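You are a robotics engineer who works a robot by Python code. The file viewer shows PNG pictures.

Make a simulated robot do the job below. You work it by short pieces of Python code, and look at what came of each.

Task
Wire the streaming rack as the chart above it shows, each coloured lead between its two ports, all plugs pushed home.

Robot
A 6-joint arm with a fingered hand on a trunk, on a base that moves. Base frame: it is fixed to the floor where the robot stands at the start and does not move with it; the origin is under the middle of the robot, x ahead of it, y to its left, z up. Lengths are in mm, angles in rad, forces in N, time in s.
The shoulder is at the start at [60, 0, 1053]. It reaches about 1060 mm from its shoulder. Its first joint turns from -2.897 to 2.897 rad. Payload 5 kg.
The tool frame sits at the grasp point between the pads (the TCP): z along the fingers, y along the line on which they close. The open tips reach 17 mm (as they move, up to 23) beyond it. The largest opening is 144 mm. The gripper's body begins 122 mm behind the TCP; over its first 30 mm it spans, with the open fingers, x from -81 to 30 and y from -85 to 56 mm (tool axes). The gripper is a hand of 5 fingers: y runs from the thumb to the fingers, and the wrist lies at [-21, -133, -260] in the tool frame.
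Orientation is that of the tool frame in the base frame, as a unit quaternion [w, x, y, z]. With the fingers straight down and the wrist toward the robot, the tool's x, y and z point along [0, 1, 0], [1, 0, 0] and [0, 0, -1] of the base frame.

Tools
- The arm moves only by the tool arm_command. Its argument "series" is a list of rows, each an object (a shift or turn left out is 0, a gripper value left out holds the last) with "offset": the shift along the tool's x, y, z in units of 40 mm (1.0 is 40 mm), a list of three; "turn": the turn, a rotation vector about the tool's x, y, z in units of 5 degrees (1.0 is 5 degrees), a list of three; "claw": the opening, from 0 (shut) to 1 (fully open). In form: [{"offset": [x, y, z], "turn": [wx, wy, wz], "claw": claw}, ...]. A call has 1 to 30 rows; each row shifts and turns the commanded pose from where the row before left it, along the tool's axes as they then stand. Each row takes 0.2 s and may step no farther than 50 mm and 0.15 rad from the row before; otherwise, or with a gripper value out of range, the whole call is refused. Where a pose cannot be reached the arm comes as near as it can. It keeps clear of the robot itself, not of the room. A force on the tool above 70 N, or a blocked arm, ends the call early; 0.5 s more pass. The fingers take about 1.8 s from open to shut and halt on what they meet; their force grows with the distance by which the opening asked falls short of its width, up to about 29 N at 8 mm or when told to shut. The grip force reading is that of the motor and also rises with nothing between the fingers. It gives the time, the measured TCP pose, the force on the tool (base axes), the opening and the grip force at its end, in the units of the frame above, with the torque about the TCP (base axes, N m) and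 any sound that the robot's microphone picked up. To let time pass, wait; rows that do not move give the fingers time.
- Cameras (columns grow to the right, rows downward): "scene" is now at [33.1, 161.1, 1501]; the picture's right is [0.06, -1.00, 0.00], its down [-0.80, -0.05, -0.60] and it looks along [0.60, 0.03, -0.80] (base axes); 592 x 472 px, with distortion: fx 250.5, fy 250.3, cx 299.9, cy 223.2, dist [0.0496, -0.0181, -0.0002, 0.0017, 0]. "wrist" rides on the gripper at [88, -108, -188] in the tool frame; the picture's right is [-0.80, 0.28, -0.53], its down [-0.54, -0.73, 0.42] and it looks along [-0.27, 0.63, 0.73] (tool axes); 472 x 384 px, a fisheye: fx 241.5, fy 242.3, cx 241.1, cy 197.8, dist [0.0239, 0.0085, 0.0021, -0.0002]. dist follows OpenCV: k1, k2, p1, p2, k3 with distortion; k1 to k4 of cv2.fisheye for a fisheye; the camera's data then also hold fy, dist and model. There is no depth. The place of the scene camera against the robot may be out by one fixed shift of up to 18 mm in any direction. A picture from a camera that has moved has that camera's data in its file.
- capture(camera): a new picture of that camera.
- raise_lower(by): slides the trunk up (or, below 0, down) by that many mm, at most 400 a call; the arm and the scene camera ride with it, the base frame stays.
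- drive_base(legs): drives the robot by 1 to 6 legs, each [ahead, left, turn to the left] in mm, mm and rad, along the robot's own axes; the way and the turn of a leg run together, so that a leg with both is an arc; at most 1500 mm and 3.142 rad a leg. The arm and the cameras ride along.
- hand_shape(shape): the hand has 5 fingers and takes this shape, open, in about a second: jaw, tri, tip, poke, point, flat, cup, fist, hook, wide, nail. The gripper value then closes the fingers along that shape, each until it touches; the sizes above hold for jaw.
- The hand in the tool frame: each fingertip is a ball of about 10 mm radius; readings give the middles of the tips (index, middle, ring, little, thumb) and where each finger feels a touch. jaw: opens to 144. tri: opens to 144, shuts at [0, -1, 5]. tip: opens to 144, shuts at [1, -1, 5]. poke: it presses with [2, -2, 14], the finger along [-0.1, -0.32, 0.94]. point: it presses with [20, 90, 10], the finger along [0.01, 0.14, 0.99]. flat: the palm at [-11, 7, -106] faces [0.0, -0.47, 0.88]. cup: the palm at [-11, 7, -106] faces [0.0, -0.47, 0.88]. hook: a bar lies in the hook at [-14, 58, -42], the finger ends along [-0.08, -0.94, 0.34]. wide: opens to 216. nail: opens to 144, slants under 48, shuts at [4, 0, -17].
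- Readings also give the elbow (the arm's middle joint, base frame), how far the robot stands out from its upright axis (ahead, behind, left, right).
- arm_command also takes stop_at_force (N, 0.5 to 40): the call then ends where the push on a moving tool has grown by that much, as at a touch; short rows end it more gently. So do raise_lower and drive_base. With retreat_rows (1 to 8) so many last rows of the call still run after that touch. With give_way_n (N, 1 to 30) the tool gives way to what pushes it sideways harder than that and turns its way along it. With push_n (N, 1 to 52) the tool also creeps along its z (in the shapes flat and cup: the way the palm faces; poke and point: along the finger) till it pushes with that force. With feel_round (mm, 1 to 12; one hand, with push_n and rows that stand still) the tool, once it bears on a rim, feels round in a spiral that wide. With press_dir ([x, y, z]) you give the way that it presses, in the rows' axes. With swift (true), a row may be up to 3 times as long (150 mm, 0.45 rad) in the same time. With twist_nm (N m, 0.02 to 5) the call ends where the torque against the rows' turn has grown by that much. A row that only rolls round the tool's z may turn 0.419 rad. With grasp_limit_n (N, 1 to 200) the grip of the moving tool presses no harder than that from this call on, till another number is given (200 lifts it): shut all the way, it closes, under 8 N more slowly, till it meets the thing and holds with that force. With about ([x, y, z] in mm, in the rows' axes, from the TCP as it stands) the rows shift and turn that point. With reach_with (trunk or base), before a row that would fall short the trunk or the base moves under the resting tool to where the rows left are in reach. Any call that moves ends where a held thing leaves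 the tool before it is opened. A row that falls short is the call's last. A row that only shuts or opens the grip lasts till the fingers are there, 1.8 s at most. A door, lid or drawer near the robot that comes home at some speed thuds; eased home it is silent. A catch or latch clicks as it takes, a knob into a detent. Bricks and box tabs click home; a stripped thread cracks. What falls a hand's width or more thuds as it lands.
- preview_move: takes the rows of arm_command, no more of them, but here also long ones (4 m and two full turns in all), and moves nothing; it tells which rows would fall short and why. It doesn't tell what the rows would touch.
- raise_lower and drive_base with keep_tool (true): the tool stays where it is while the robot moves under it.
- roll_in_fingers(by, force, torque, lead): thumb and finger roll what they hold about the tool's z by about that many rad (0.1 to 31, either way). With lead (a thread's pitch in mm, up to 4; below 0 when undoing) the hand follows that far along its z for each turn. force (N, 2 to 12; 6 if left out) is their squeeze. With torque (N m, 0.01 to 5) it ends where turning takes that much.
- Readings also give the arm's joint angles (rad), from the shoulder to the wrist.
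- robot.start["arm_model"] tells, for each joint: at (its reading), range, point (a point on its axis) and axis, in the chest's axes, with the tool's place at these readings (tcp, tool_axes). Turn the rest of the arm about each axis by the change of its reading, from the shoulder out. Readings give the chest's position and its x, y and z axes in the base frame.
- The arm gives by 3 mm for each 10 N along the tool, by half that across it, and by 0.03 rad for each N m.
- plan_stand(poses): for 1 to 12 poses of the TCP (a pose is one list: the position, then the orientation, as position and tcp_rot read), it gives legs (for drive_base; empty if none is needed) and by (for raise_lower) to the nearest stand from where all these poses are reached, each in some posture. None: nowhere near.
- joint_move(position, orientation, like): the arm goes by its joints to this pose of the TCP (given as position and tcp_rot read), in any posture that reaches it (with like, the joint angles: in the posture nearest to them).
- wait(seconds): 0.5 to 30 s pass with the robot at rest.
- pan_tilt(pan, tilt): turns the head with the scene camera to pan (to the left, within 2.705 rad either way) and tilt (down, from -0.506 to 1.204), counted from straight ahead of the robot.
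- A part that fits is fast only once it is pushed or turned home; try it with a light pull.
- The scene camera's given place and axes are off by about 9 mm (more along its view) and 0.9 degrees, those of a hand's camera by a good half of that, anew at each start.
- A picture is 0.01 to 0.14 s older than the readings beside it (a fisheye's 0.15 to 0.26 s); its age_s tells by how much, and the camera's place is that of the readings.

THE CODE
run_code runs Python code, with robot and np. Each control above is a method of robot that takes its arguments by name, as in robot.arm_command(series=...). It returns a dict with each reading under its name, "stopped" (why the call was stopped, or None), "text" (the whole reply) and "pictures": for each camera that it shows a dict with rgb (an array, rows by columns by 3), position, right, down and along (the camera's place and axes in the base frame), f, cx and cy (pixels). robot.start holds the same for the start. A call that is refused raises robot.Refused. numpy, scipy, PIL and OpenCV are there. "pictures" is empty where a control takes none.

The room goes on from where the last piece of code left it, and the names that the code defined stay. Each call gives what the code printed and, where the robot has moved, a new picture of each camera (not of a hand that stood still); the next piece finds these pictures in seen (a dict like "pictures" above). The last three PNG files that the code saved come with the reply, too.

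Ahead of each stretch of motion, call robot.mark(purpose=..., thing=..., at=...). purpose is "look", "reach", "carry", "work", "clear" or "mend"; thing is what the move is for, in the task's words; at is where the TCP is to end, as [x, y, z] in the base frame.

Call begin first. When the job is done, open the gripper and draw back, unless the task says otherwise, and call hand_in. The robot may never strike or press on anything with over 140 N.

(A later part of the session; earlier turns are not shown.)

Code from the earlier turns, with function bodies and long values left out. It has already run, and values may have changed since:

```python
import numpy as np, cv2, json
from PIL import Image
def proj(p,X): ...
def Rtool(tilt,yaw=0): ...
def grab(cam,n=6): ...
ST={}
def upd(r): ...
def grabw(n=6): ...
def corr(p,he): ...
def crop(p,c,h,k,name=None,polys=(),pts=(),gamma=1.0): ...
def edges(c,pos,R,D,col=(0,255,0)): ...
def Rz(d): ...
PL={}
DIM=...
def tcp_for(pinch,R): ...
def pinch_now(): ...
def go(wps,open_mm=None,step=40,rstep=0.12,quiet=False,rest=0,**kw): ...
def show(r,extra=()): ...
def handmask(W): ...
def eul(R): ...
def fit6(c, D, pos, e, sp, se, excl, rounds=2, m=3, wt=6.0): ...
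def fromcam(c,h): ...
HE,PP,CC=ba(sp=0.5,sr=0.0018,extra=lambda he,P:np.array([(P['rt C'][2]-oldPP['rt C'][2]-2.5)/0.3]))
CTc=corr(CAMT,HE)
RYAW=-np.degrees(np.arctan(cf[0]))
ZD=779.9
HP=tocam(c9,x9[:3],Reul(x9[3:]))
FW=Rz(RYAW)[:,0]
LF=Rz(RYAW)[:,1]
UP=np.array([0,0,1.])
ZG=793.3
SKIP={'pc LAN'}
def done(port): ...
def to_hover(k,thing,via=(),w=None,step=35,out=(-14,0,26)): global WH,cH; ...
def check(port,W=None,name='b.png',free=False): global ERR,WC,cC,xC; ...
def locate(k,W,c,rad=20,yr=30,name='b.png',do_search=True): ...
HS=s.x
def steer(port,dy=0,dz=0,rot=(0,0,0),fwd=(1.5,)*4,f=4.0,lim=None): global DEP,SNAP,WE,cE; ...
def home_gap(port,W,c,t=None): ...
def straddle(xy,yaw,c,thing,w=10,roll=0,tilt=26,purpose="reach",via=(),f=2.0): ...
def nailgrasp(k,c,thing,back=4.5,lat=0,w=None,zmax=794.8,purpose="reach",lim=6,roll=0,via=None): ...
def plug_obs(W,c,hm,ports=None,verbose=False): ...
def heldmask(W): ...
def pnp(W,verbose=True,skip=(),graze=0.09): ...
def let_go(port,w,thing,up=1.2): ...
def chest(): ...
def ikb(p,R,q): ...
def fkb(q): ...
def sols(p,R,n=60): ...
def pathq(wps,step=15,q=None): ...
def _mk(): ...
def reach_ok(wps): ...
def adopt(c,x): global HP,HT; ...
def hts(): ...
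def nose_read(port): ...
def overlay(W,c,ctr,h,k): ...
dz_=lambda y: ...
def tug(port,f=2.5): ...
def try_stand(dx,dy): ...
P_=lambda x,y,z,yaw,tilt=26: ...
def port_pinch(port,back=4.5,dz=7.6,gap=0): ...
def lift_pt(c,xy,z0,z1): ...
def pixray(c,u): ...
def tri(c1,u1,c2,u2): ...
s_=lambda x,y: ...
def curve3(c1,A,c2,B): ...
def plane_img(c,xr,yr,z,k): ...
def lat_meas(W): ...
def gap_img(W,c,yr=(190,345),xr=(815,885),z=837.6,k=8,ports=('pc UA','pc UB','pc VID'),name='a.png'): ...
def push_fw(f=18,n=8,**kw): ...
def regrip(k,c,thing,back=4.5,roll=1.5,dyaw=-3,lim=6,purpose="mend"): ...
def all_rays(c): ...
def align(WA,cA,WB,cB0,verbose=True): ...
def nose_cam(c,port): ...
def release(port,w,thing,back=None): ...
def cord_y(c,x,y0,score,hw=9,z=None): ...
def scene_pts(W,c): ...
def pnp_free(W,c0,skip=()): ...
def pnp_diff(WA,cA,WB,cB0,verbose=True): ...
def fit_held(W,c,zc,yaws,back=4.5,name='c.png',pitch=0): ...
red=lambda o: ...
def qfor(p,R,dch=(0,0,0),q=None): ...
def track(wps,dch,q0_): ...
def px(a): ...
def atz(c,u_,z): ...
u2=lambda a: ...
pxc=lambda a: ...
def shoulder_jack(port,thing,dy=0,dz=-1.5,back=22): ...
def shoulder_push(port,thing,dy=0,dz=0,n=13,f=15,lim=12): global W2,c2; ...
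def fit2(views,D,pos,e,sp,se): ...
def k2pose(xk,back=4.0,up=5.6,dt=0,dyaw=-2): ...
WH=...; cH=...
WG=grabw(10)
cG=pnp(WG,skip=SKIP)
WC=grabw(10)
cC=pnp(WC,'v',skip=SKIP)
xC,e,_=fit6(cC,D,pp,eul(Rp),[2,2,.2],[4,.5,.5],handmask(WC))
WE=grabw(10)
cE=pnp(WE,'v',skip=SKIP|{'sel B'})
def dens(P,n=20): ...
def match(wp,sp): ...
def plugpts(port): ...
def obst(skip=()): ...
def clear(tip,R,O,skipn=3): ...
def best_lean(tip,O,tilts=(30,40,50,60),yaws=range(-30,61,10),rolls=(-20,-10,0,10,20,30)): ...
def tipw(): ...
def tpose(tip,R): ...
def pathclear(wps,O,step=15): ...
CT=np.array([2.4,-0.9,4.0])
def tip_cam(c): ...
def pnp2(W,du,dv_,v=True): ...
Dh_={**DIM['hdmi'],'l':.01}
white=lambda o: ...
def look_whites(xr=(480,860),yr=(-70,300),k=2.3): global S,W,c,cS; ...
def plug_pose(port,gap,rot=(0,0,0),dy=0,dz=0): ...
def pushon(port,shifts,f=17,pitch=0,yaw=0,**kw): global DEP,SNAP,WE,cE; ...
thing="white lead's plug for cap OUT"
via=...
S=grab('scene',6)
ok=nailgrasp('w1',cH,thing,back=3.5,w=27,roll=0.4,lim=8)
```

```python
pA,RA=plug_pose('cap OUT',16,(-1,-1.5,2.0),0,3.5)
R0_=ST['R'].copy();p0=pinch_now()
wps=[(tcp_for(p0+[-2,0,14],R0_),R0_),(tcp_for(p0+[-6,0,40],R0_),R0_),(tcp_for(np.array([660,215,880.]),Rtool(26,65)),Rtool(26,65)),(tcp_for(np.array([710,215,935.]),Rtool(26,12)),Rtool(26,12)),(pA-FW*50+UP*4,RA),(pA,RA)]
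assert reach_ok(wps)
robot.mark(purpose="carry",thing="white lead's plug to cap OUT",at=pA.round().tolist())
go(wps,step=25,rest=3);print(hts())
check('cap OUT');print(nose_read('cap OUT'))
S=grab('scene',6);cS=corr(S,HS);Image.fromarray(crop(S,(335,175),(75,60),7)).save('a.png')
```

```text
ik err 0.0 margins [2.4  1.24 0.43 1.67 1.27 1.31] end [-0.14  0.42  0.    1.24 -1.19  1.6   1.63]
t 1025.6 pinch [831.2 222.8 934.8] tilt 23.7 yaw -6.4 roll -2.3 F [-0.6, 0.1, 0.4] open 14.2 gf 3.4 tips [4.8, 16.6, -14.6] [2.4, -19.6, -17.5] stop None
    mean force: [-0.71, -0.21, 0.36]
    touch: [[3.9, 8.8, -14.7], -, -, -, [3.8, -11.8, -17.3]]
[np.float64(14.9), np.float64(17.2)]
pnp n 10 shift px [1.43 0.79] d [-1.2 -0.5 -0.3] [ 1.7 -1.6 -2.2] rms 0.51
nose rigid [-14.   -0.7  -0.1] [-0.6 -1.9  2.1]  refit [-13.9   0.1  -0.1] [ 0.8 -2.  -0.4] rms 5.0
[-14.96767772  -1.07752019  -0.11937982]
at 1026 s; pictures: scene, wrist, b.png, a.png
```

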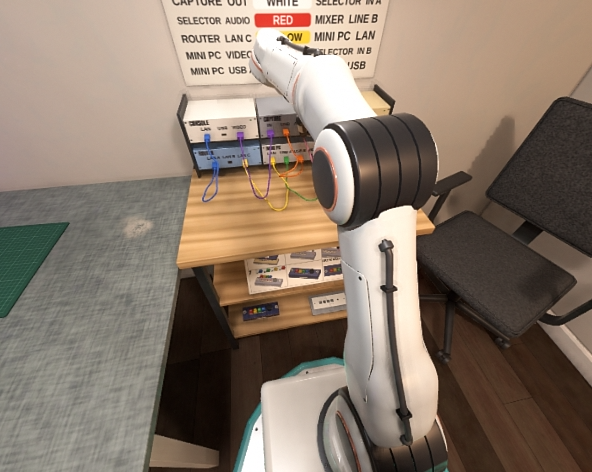

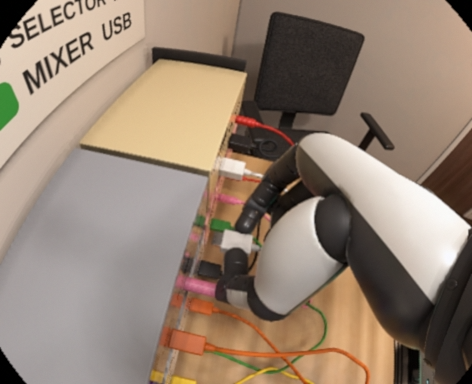

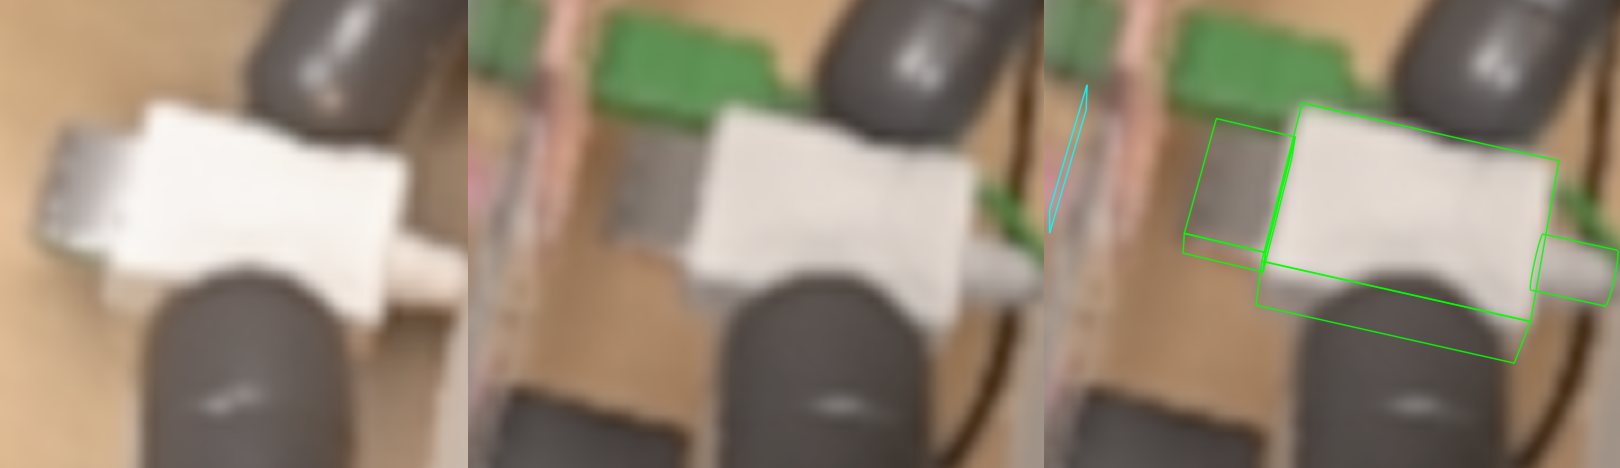

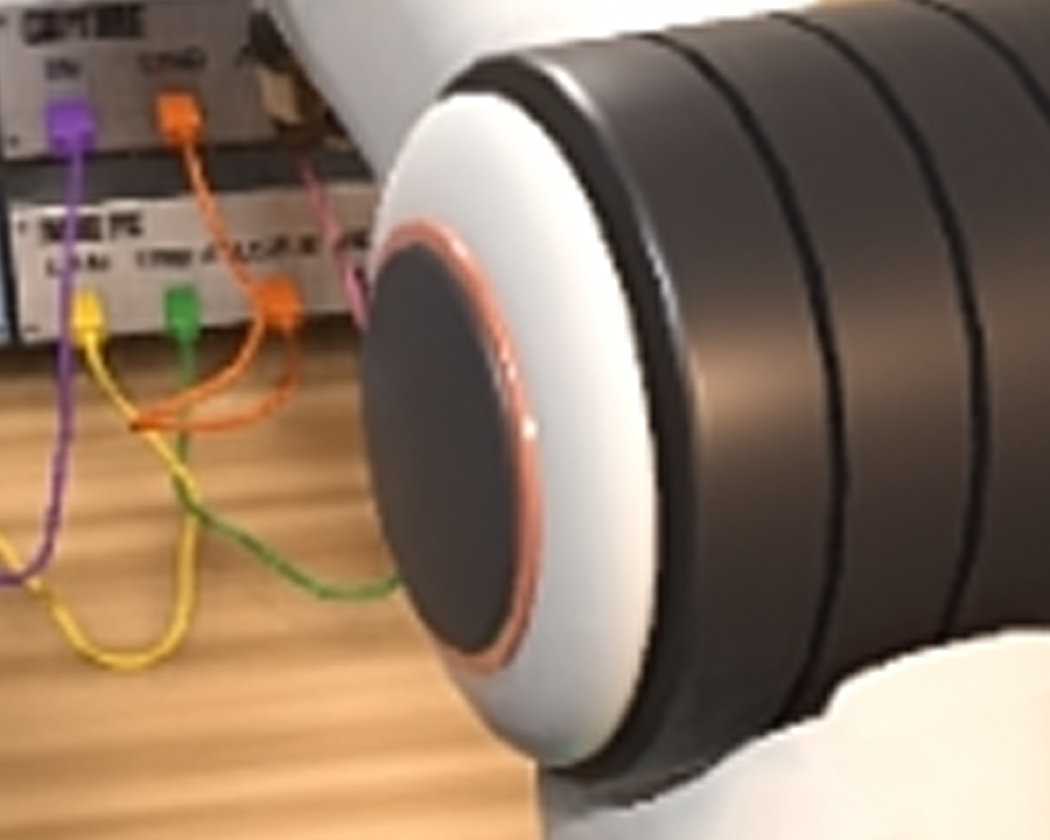

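```python
robot.mark(purpose="work",thing="white lead's plug into cap OUT",at=(ST['p']+FW*23).round().tolist())
WA1,cA1=WC,cC
adopt(cC,np.r_[xC[:3],xC[3],(xC[4]+eul(fromcam(cC,HP)[1])[1])/2,1.0])
steer('cap OUT',dy=0,dz=0.2,rot=(-1.3,-0.3,1.0),fwd=(2,3,3,1.6,0.4,.01,.01,.01),f=4.5)
check('cap OUT');print(nose_read('cap OUT'),hts())
cB=align(WA1,cA1,WC,corr(WC,HE));print('align',nose_cam(cB,'cap OUT').round(1))
```

```text
t 1027.4 pinch [840.6 223.8 936.3] tilt 23.3 yaw -7.9 roll -3.4 F [-0.6, -1.2, 0.3] open 14.0 gf 3.8 tips [4.3, 17.4, -16.2] [2.4, -19.6, -17.5] stop None
    mean force: [-0.57, -0.48, 1.35]
    torque: [0.1, 0.02, 0.06]
    touch: [[3.0, 8.7, -15.3], -, -, -, [2.7, -17.9, -16.4]]
nose [-4.1 -0.3  0.7] snap False
pnp n 6 shift px [1.15 1.03] d [-1.1 -0.7  0.3] [ 0.8 -1.6  0.6] rms 0.42
nose rigid [-4.1 -0.3  0.7] [-0.7 -2.1  2.1]  refit [-4.3 -0.9  0.7] [-2.3 -2.3  1. ] rms 4.9
[-5.48578329 -0.05710289  1.22607208] [np.float64(15.1), np.float64(15.9)]
align n [1200, 1000, 600] d [ 1.53 -0.43  0.37] [-0.6 -1.1 -2. ] med res 0.33
align [-4.1 -0.2  1. ]
at 1027 s; pictures: scene, wrist, b.png
```

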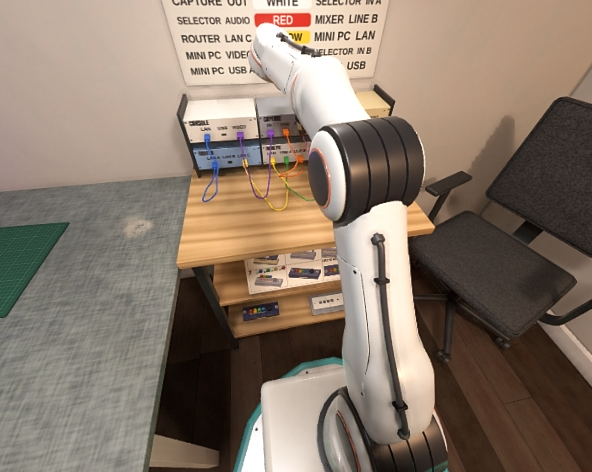

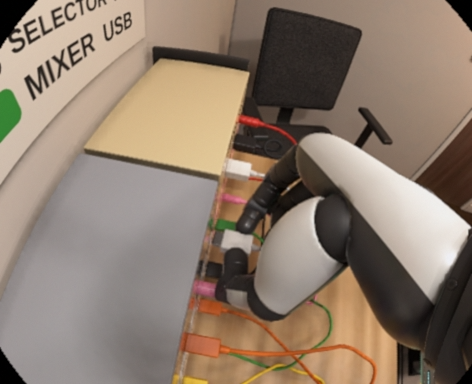

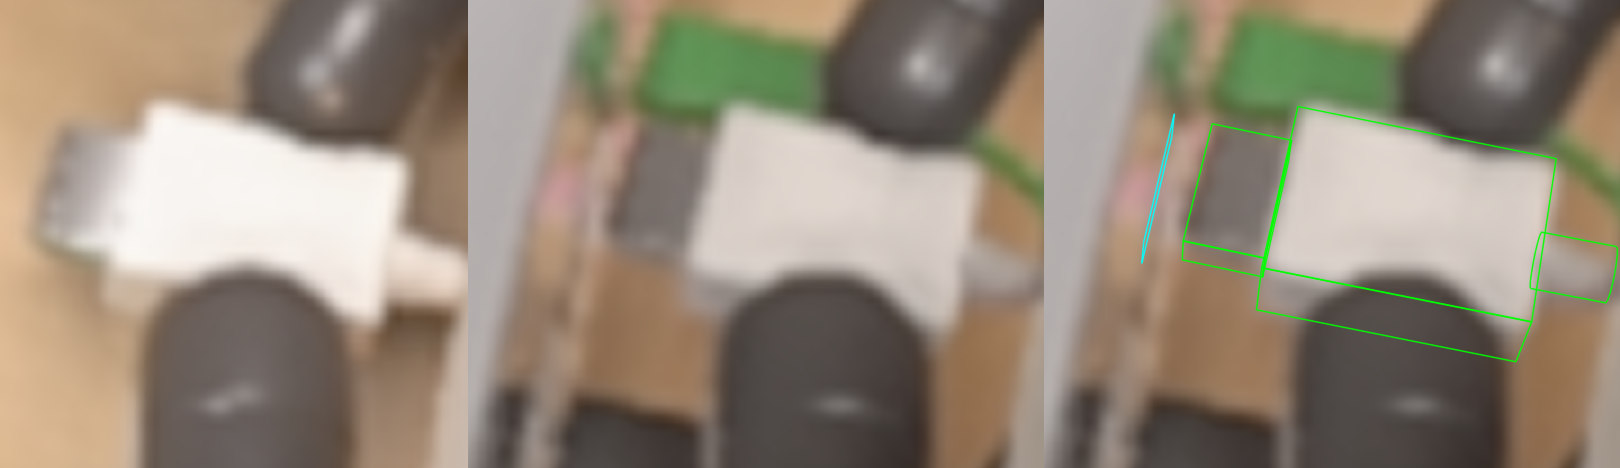

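```python
steer('cap OUT',dy=0.4,dz=-0.6,rot=(0,0,0.3),fwd=(0.5,1,1,1.2,1.2,1,0.8,0.5,.01,.01),f=6)
print(nose_read('cap OUT'),hts())
pp,Rp=fromcam(cE,HP);x,e,_=fit6(cE,{**DIM['hdmi'],'l':7.5},pp,[0,-3,2],[3,3,.1],[5,12,2],handmask(WE),rounds=3);print('fit',x.round(1),round(e,1),'rigid',pp.round(1),eul(Rp).round(1))
```

```text
t 1029.6 pinch [846.9 225.5 937. ] tilt 23.3 yaw -7.9 roll -4.0 F [-4.4, -1.0, 1.8] open 14.4 gf 8.5 tips [4.3, 17.4, -16.2] [2.8, -19.1, -17.6] stop None
    mean force: [-4.05, 0.14, 1.71]
    torque: [0.08, -0.03, 0.05]
    touch: [[1.6, 9.4, -14.5], -, -, -, [1.8, -14.8, -17.6]]
nose [2.9 0.4 1.4] snap False
[0.8414562  1.61638436 1.9490875 ] [np.float64(13.7), np.float64(16.6)]
fit [851.9 224.7 930.3  -1.5  -6.8   1.3] 6.0 rigid [853.1 225.2 930.3] [ 0.4 -2.   2.8]
at 1030 s; pictures: scene, wrist, b.png
```

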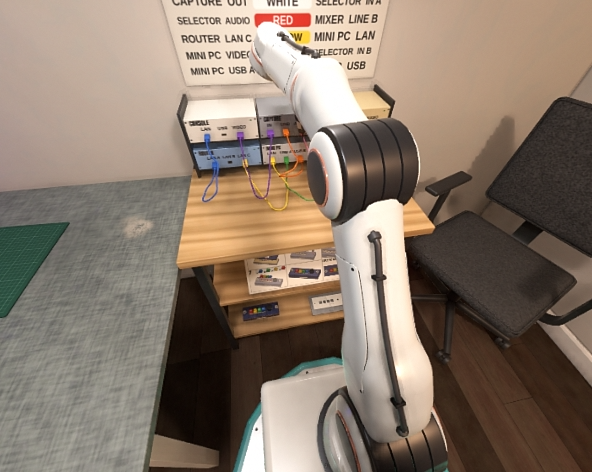

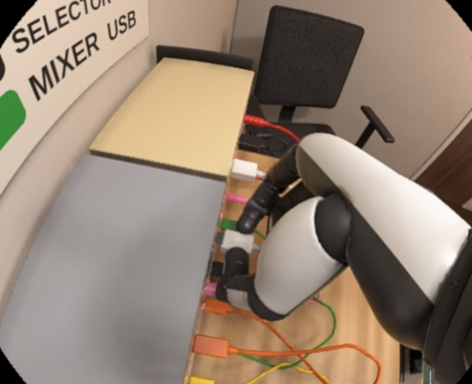

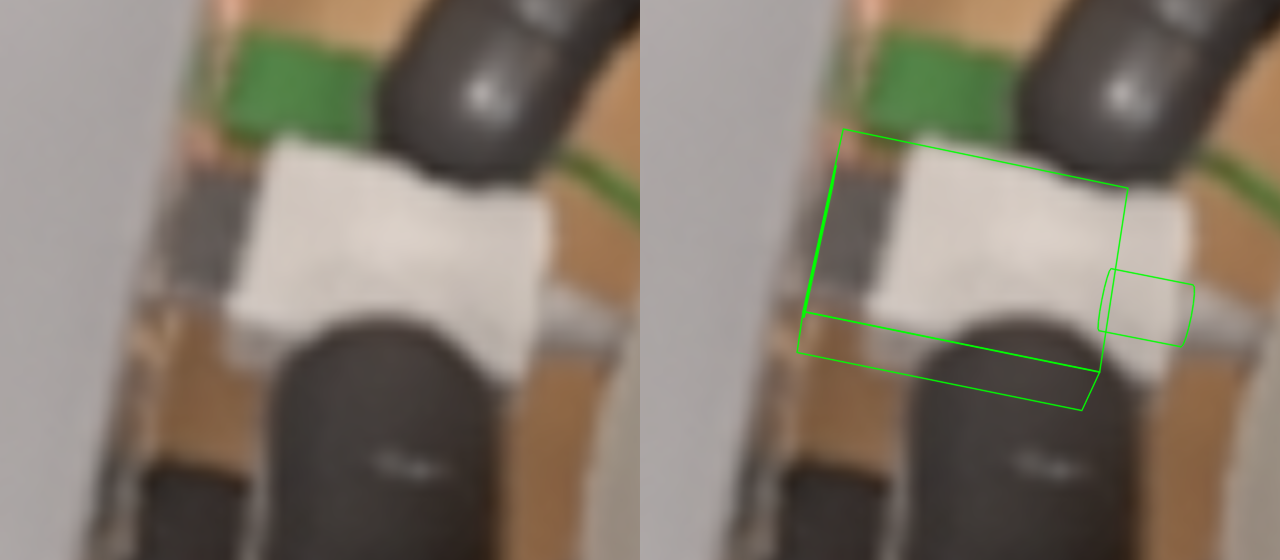

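```python
pushon('cap OUT',[(0,-0.7),(0,-0.7),(0,-0.6)]+[(0,0)]*8,f=18,pitch=0.8,grasp_limit_n=20)
print(hts())
```

```text
t 1032.0 pinch [851.  223.3 937.4] tilt 24.6 yaw -7.8 roll -4.0 F [-16.1, -0.3, 5.2] open 14.4 gf 20.2 tips [4.3, 17.4, -16.2] [0.1, -17.6, -19.2] stop None
    mean force: [-14.73, -0.39, 5.05]
    torque: [0.15, -0.21, 0.08]
    touch: [[0.6, 9.8, -11.4], -, -, -, [1.5, -14.9, -15.7]]
nose [7.1 0.1 2. ] [ 5.1 -0.7  2.9] snap False
fit [856.3 234.7 930.4  20.2 -14.7  44.2] 9.6 rigid [857.4 225.  930.4] [ 0.3 -0.8  2.5]
[np.float64(10.5), np.float64(14.8)]
at 1032 s; pictures: scene, wrist, b.png
```

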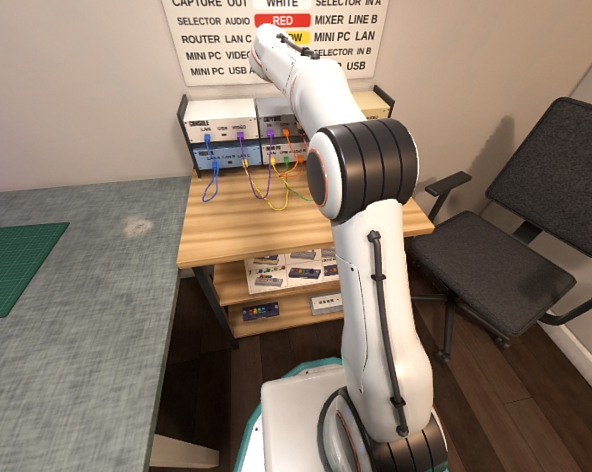

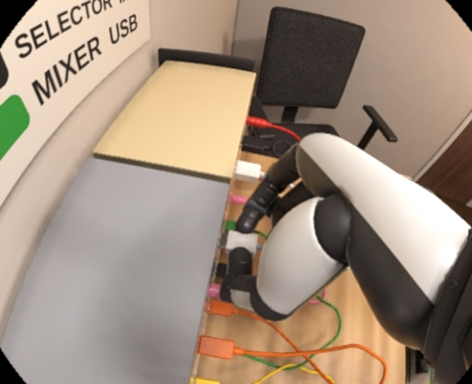

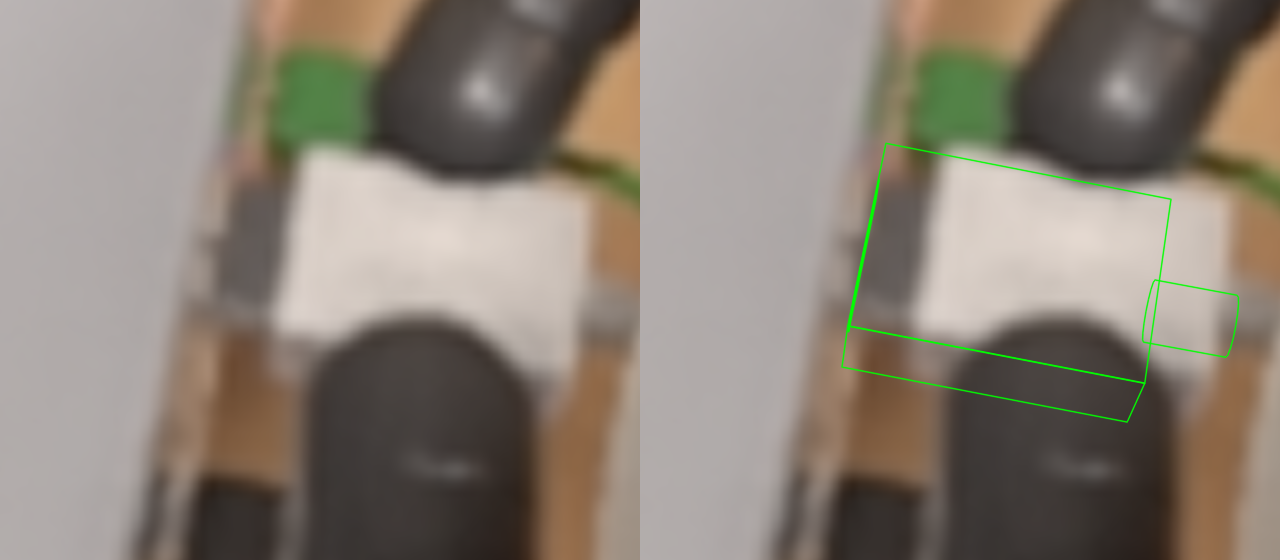

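```python
pushon('cap OUT',[(0,-0.4),(0.4,-0.4),(0,0),(-0.6,-0.2),(0,0),(0.4,-0.2)]+[(0,0)]*4,f=21)
print(hts())
```

```text
t 1034.2 pinch [853.5 225.5 937.6] tilt 24.7 yaw -7.8 roll -4.2 F [-20.7, -1.5, 7.8] open 14.2 gf 19.6 tips [4.3, 17.4, -16.2] [-1.2, -18.0, -18.7] stop None
    mean force: [-20.06, -0.97, 8.05]
    torque: [0.15, -0.22, 0.15]
    touch: [[1.0, 9.1, -11.0], -, -, -, [-1.5, -17.1, -16.0]]
nose [8.6 0.2 2.3] [7.7 1.5 3.2] snap False
fit [858.5 232.8 930.6  15.7  -7.3  43.7] 11.7 rigid [858.8 225.  930.7] [ 0.4 -0.7  2.7]
[np.float64(10.3), np.float64(13.7)]
at 1034 s; pictures: scene, wrist, b.png
```

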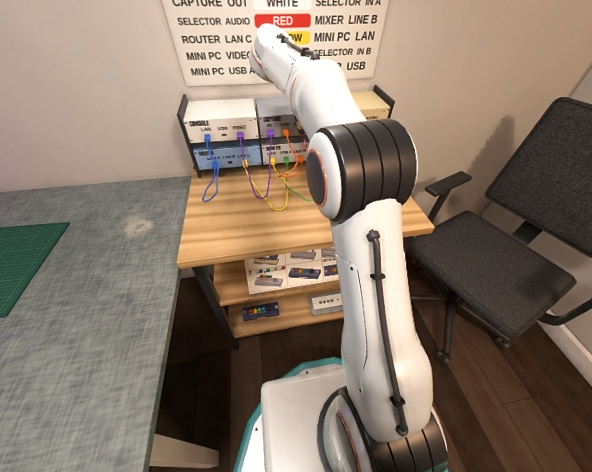

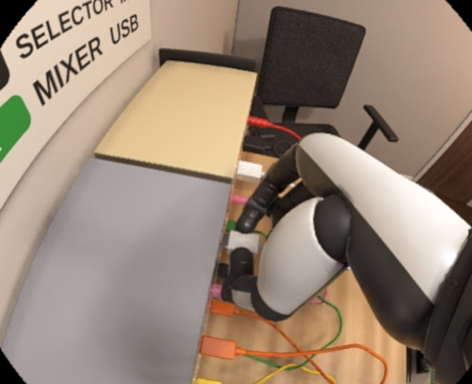

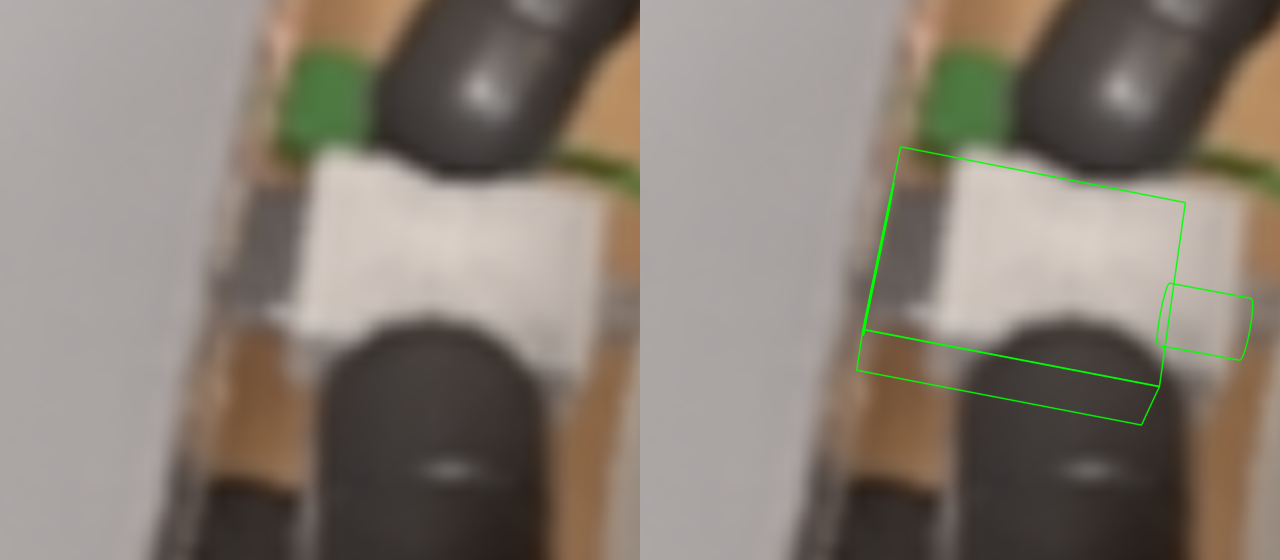

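```python
pushon('cap OUT',[(0,0),(0,0),(0.01,0),(0.01,0),(0,0),(0,0),(0,0)],f=5,yaw=-1.2)
print(hts())
```

```text
t 1035.9 pinch [851.3 225.2 936.8] tilt 24.7 yaw -8.7 roll -4.3 F [-4.1, -1.1, 7.9] open 14.0 gf 20.0 tips [5.1, 16.8, -16.3] [-0.2, -17.9, -19.1] stop None
    mean force: [-7.19, -1.17, 6.75]
    torque: [0.26, -0.03, 0.18]
    touch: [[2.8, 10.9, -14.6], -, -, -, [-0.6, -18.0, -16.4]]
nose [7.2 0.6 1.8] [5.5 0.8 2.4] snap False
fit [858.8 233.  930.2  12.8  -2.1  45.2] 11.1 rigid [857.4 225.8 930.3] [-0.6 -0.8  2.9]
[np.float64(14.3), np.float64(14.5)]
at 1036 s; pictures: scene, wrist, b.png
```

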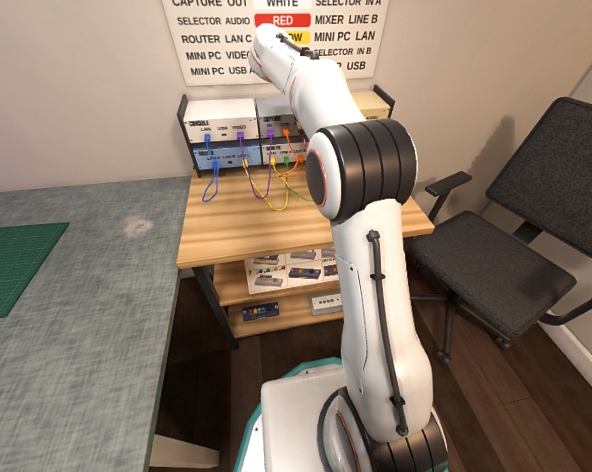

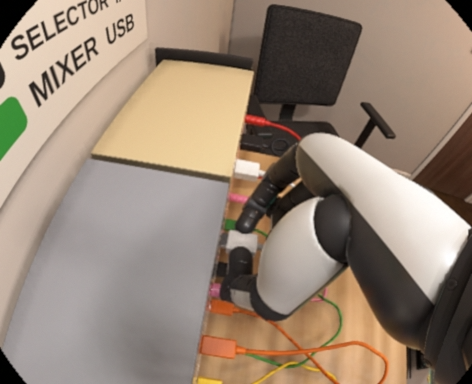

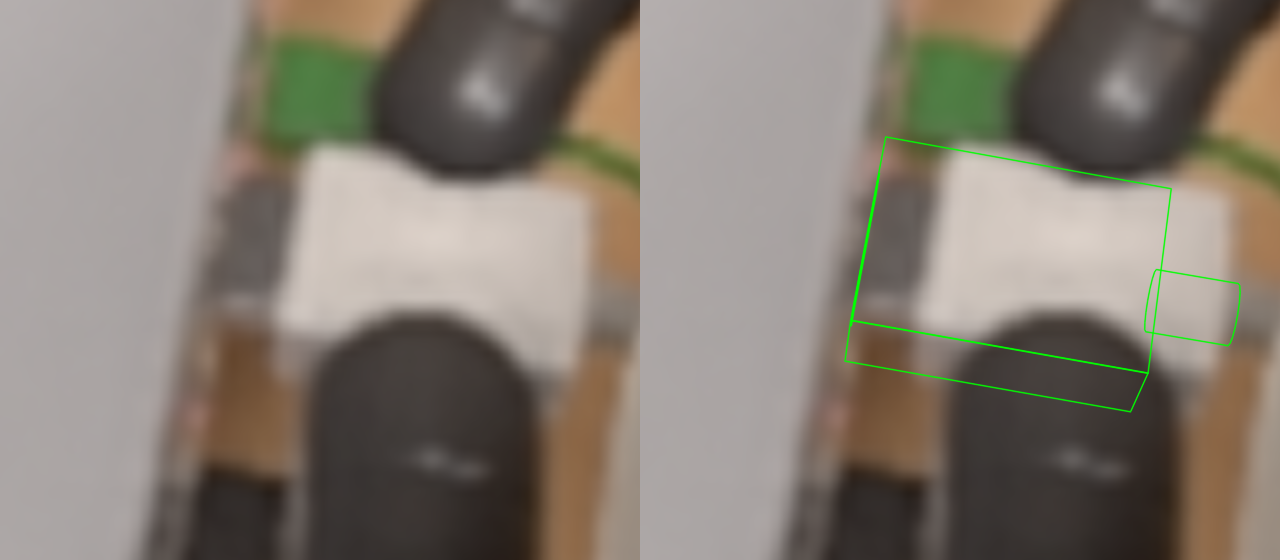

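```python
pushon('cap OUT',[(0.3,0.5),(0.4,0.4),(0.4,0),(0.3,0),(0.2,0)]+[(0,0)]*6,f=19,yaw=-0.8)
print(hts())
```

```text
t 1038.2 pinch [855.3 227.  937.1] tilt 24.4 yaw -9.9 roll -4.0 F [-16.0, -4.4, 6.3] open 14.1 gf 20.2 tips [3.9, 18.4, -15.9] [-2.0, -17.1, -20.3] stop None
    mean force: [-15.6, -3.38, 6.06]
    torque: [0.22, -0.18, 0.13]
    touch: [[2.1, 10.9, -14.2], -, -, -, [-1.6, -18.1, -16.9]]
nose [11.   1.   2.7] [9.5 1.9 2.6] snap False
fit [858.7 233.5 931.1   7.9  -8.   40.5] 16.0 rigid [861.2 226.7 931.1] [-1.6 -0.8  2.8]
[np.float64(13.7), np.float64(14.5)]
at 1038 s; pictures: scene, wrist, b.png
```

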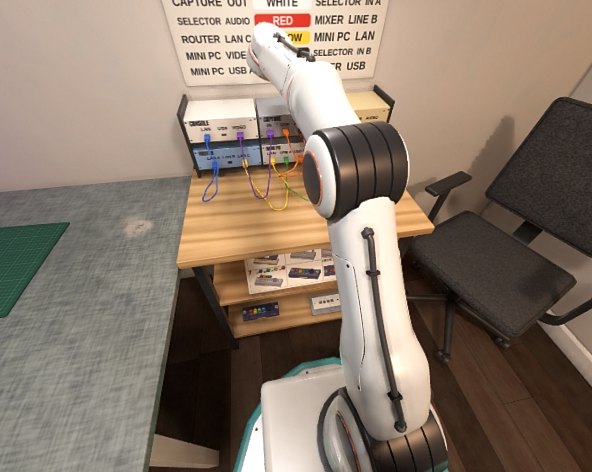

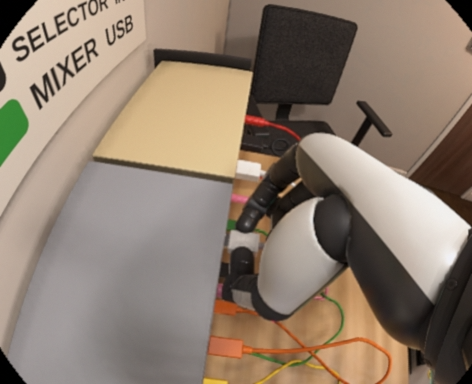

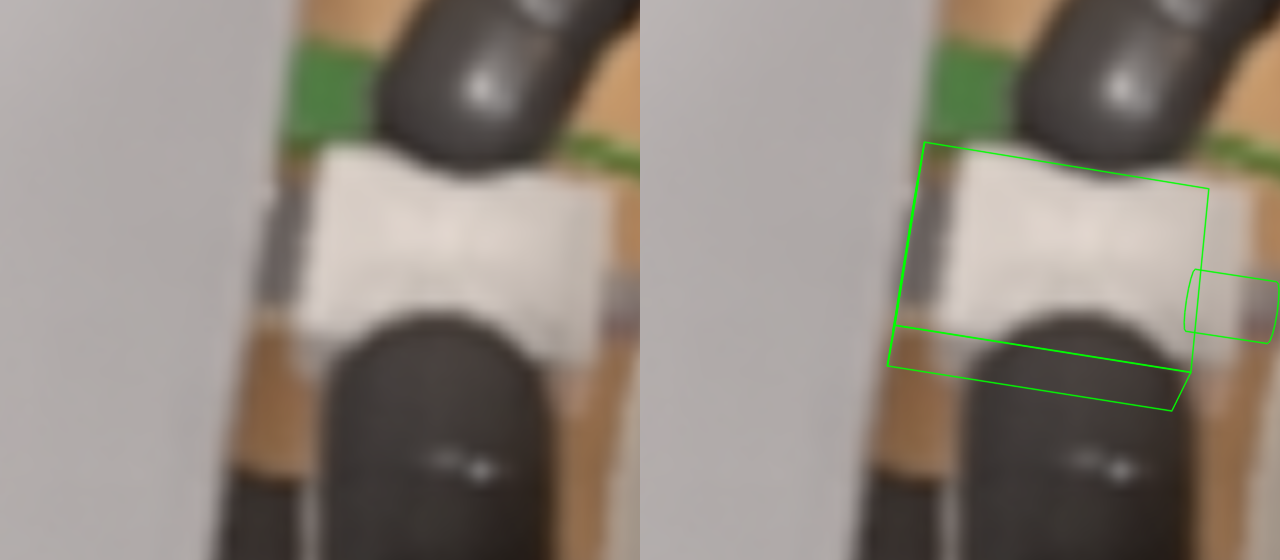

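```python
pushon('cap OUT',[(0.2,0.1),(0.2,0),(0,0),(0,0),(-0.3,0.1),(0.3,0)]+[(0,0)]*5,f=22)
print(hts())
```

```text
t 1040.7 pinch [861.3 225.6 937.8] tilt 24.5 yaw -10.0 roll -4.3 F [-20.1, -4.0, 5.0] open 14.1 gf 20.7 tips [3.9, 18.4, -15.9] [-2.0, -17.1, -20.3] stop None
    mean force: [-17.78, -4.43, 5.24]
    torque: [0.35, -0.2, 0.13]
    touch: [[1.5, 11.3, -13.2], -, -, -, [-1.6, -17.8, -16.8]]
    heard: snap
nose [14.4  2.   3.9] [15.4  0.4  3.3] snap True
fit [866.3 226.2 932.3  -7.   -3.5  17.8] 9.5 rigid [864.6 227.8 932.3] [-1.7 -1.   2.9]
[np.float64(12.5), np.float64(14.4)]
at 1041 s; pictures: scene, wrist, b.png
```

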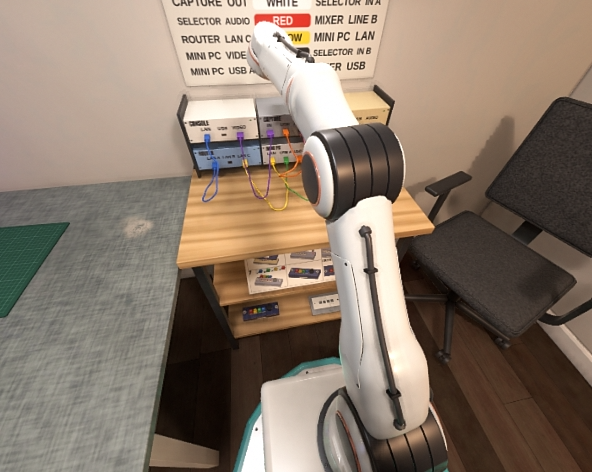

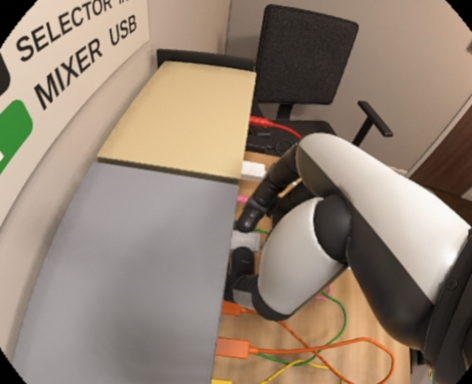

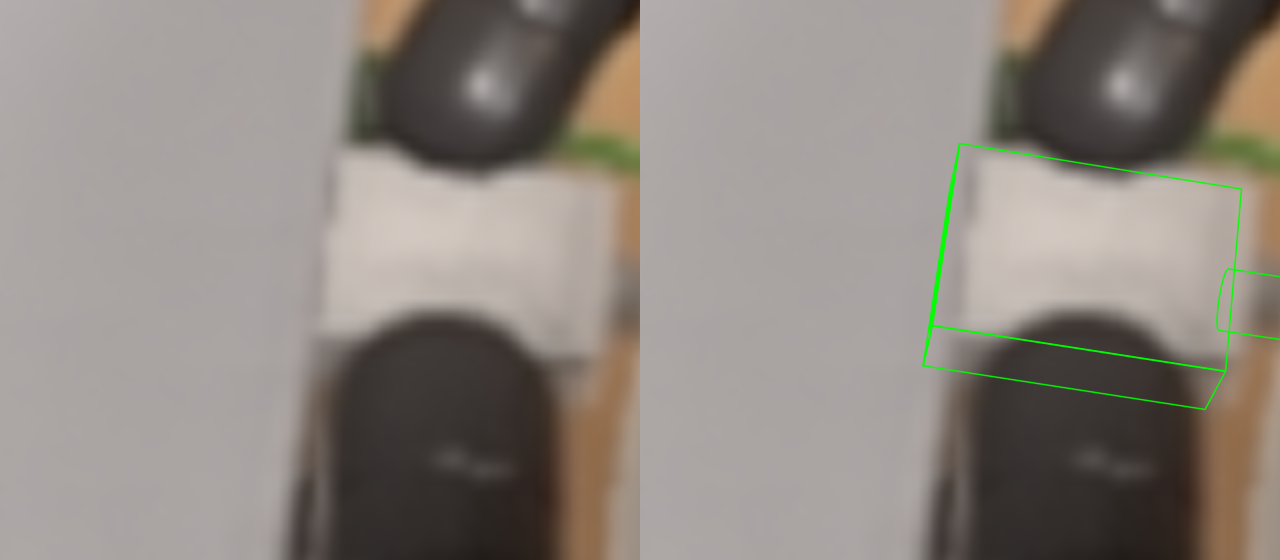

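```python
done('cap OUT');R=ST['R'].copy()
robot.mark(purpose="clear",thing="white lead's plug in cap OUT",at=(ST['p']+[-30,0,45]).round().tolist())
rows=[{'offset':(R.T@(-FW*3.4-LF*.5+UP*.6)/40).tolist()}]*2+[{'claw':23/144,'offset':(R.T@[0,0,2.]/40).tolist()},{},{},{}]
r=upd(robot.arm_command(series=rows));show(r)
p0=pinch_now();R1=Rtool(25,-3)
wps=[(tcp_for(p0+[-1,0,10],R),R),(tcp_for(p0+[-6,0,22],R),R),(tcp_for(np.array([828,215,985.]),R1),R1)]
assert reach_ok(wps)
go(wps,grasp_limit_n=10,step=18)
W=grabw(14);c=pnp(W,True,skip=SKIP)
ps=('cap OUT','cap AUD','cap USB','cap IN','sel A','sel B','sel AUD','pc VID','pc UB','pc UA','mx USB','mx A')
for p in ps:
    try: print(p,home_gap(p,W,c))
    except Exception as e: print(p,'-')
Image.fromarray(np.vstack([np.hstack([crop(W,proj(c,PP[p]-FW*10),(20,18),11,gamma=.8) for p in ps[i:i+4]]) for i in (0,4,8)])).save('a.png')
```

```text
t 1042.2 pinch [859.9 227.2 937.6] tilt 24.2 yaw -10.0 roll -3.9 F [-1.5, -0.4, 2.9] open 23.0 gf 0.0 tips [3.4, 22.3, -16.8] [-1.4, -21.1, -20.2] stop None
    mean force: [-1.03, -1.03, 2.22]
    touch: [-, -, -, -, [-9.0, -44.2, -16.1]]
ik err 0.0 margins [2.73 1.53 0.99 1.65 1.14 1.44] end [-0.13  0.38  0.    1.19 -1.21  1.61  1.52]
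t 1043.7 pinch [827.  213.4 985.2] tilt 25.0 yaw -2.7 roll 0.1 F [0.3, -0.7, 0.5] open 23.6 gf 0.0 tips [2.4, 21.8, -16.1] [3.3, -22.7, -17.8] stop None
pnp n 10 shift px [0.82 0.47] d [-1.2 -0.4  0.3] [0.1 0.5 3.1] rms 0.32
cap OUT (0.5, 6.5)
cap AUD (-0.1, 4.7)
cap USB (0.2, 5.7)
cap IN (1.5, 7.5)
sel A (-0.5, 5.4)
sel B (0.3, 7.8)
sel AUD (-0.4, 8.0)
pc VID (0.7, 5.7)
pc UB (0.3, 5.4)
pc UA (-3.1, 5.8)
mx USB (-0.1, 4.4)
mx A (-0.8, 5.1)
at 1044 s; pictures: scene, wrist, a.png
```

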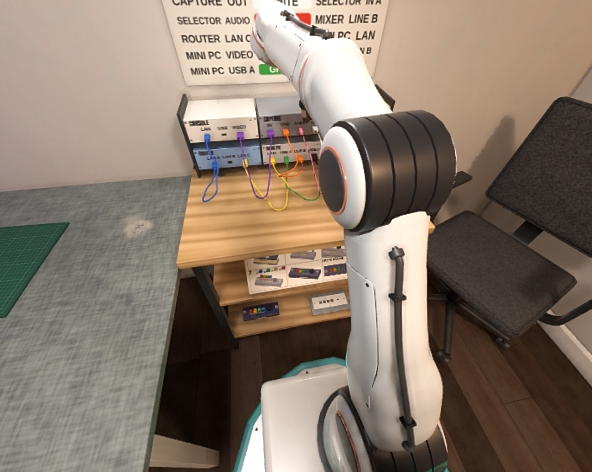

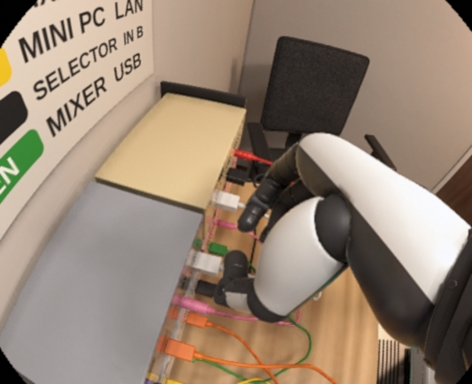

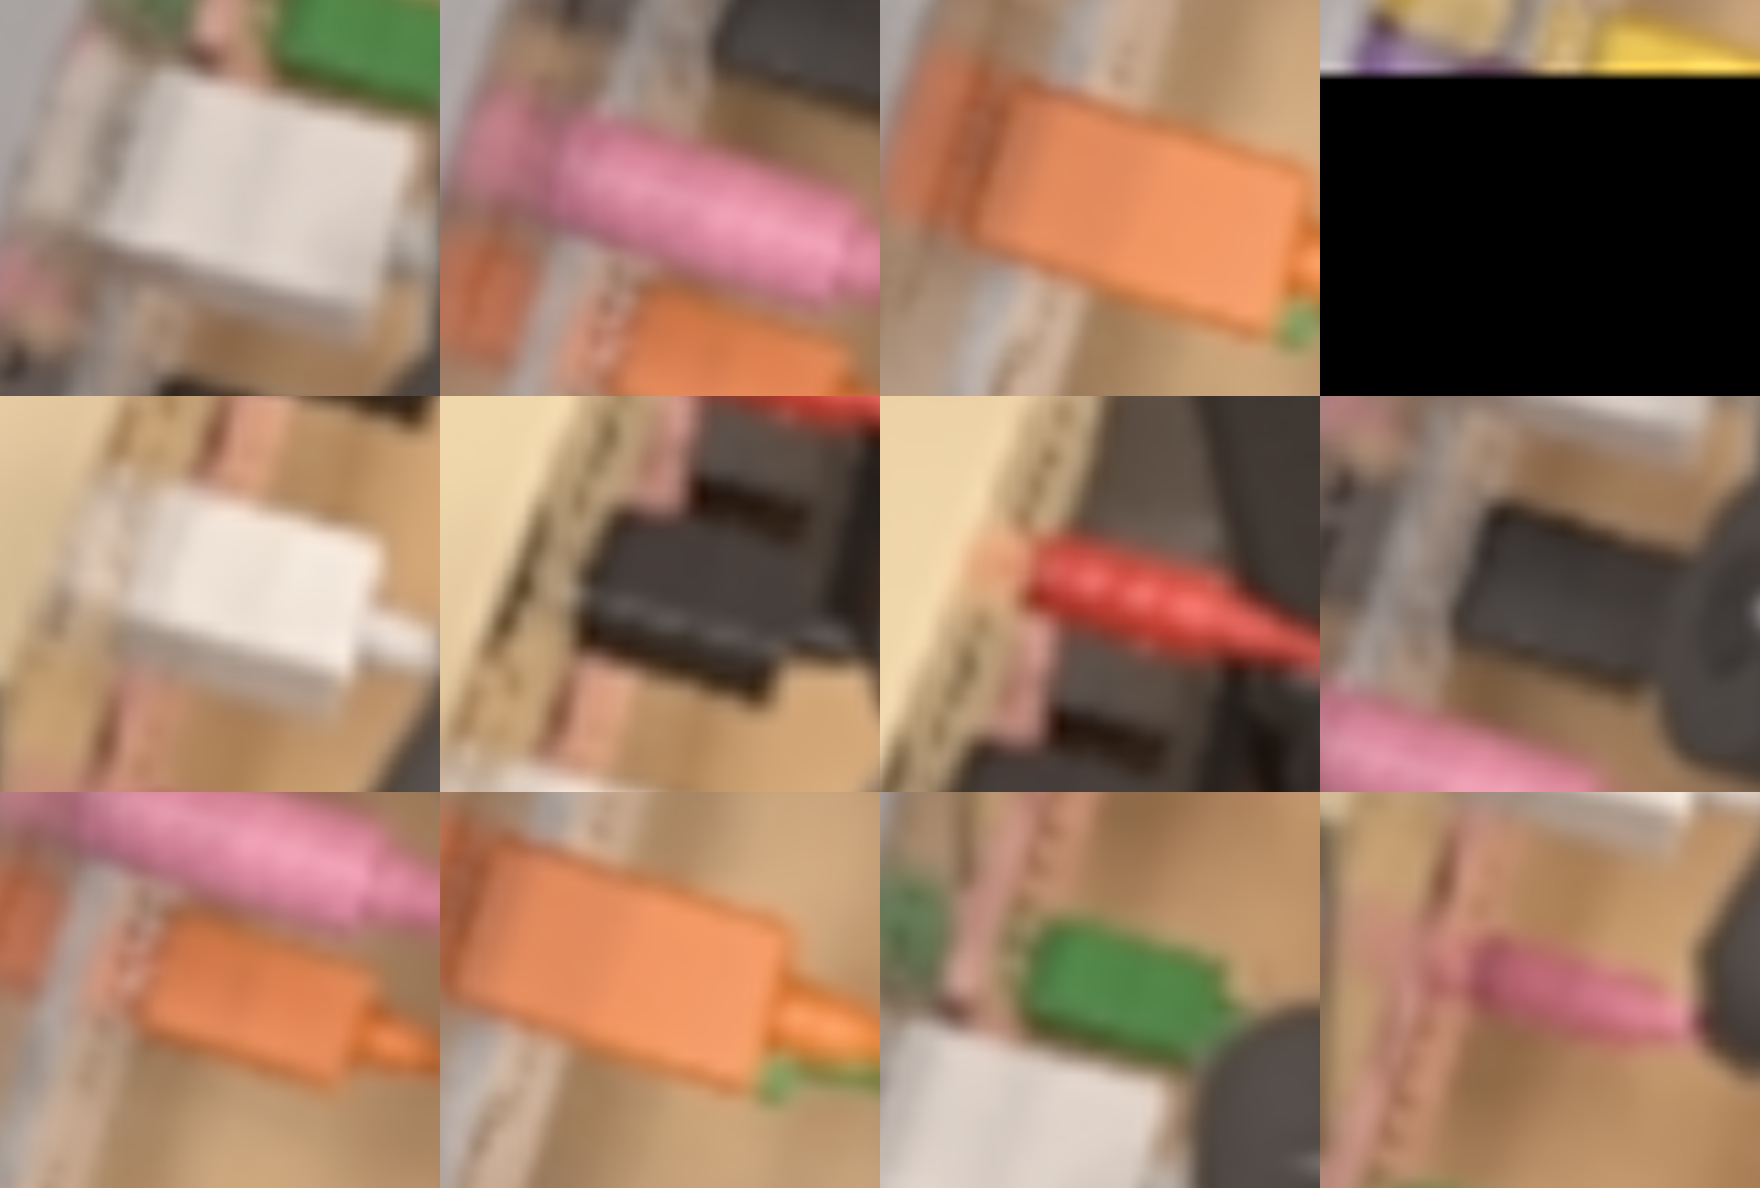

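```python
ims=[]
for q,cq in ((WA1,cA1),(WG,cG),(WH,cH)):
    u=proj(cq,PP['sel B']-FW*35);print(u.round(1))
    ims.append(crop(q,u,(24,24),12,gamma=.55,pts=[proj(cq,PP['sel B']-FW*s) for s in (0,27.5,35.5,50)]+[proj(cq,PP['sel B']-FW*36+LF*s) for s in (12,-12)]))
Image.fromarray(np.hstack(ims)).save('a.png')
S=grab('scene',8);cS=corr(S,HS)
```

```text
[254.9 146. ]
[452.4 110.2]
[423.4 115.7]
at 1044 s; pictures: a.png
```

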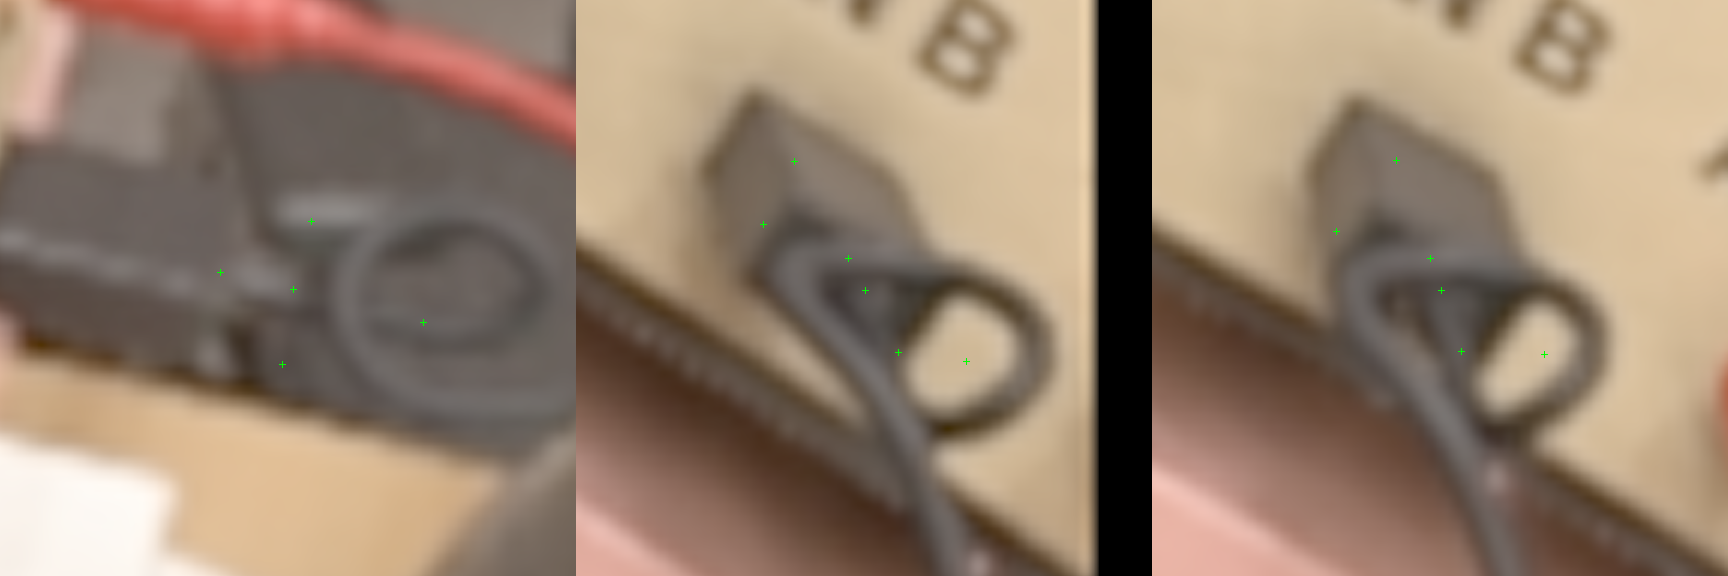

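```python
Rq=Rtool(27,0);tipO=PP['cap OUT']-FW*36.5-LF*11.5
robot.mark(purpose="reach",thing="white lead's plug in cap OUT",at=tpose(tipO,Rq)[0].round().tolist())
r=upd(robot.hand_shape(shape='poke'))
wps=[tpose(tipO-FW*6+UP*17,Rq)]
assert reach_ok(wps+[tpose(tipO,Rq)])
go(wps,step=10,rest=6)
W=grabw(10);c=pnp(W,'v',skip=SKIP)
print('tip',(tip_cam(c)-PP['cap OUT']).round(1),(tipw()-PP['cap OUT']).round(1))
Image.fromarray(crop(W,(215,250),(40,36),12,gamma=.7,pts=[proj(CTc,CT)],polys=edges(c,PP['cap OUT']-FW*13.75,Rz(RYAW),Dh_))).save('a.png')
```

```text
ik err 0.0 margins [2.74 1.73 1.19 1.7  1.46 1.34] end [-0.12  0.32  0.    1.37 -1.16  1.4   1.66]
t 1047.4 pinch [822.7 212.1 963. ] tilt 26.7 yaw -0.1 roll 0.1 F [0.3, 0.2, -0.9] open 0.0 gf 0.1 tips [4.1, -1.7, 2.8] [9.7, -5.5, -58.2] stop None
    mean force: [0.05, 0.04, -0.23]
   pc VID [0.23 1.28] rms 6.0
   pc UA [-1.69 -0.77] rms 12.2
   pc UB [0.15 1.82] rms 5.6
   cap USB [0.22 1.68] rms 6.8
   mx A [0.79 1.02] rms 3.6
   cap AUD [0.12 1.26] rms 6.3
   mx B [-2.37  1.07] rms 10.6
   sel AUD [0.28 0.6 ] rms 8.1
   sel B [0.97 1.51] rms 8.6
   sel A [0.38 1.35] rms 9.0
   cap OUT [0.49 1.08] rms 6.9
[('s sel BL', [-3.0, 0.7], np.float64(0.2)), ('led cap', [-0.2, 1.4], np.float64(0.25)), ('s cap R0', [2.9, 1.7], np.float64(0.24)), ('s cap R1', [-3.0, 0.6], np.float64(0.2)), ('s mx L1', [0.7, 0.5], np.float64(0.15)), ('s sel R1', [2.8, 1.8], np.float64(0.14)), ('s mx R1', [0.3, 1.4], np.float64(0.12)), ('pc VID', [0.2, 1.3], None), ('pc UA', [-1.7, -0.8], None), ('pc UB', [0.2, 1.8], None), ('cap USB', [0.2, 1.7], None), ('mx A', [0.8, 1.0], None), ('cap AUD', [0.1, 1.3], None), ('mx B', [-2.4, 1.1], None), ('sel AUD', [0.3, 0.6], None), ('sel B', [1.0, 1.5], None), ('sel A', [0.4, 1.3], None), ('cap OUT', [0.5,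 1.1], None)]
pnp n 12 shift px [0.25 1.27] d [-0.1 -0.4  0.5] [ 3.4 -1.4 -0.2] rms 0.32
tip [-39.9 -12.2  15. ] [-40.7 -12.2  15.6]
at 1047 s; pictures: scene, wrist, a.png
```

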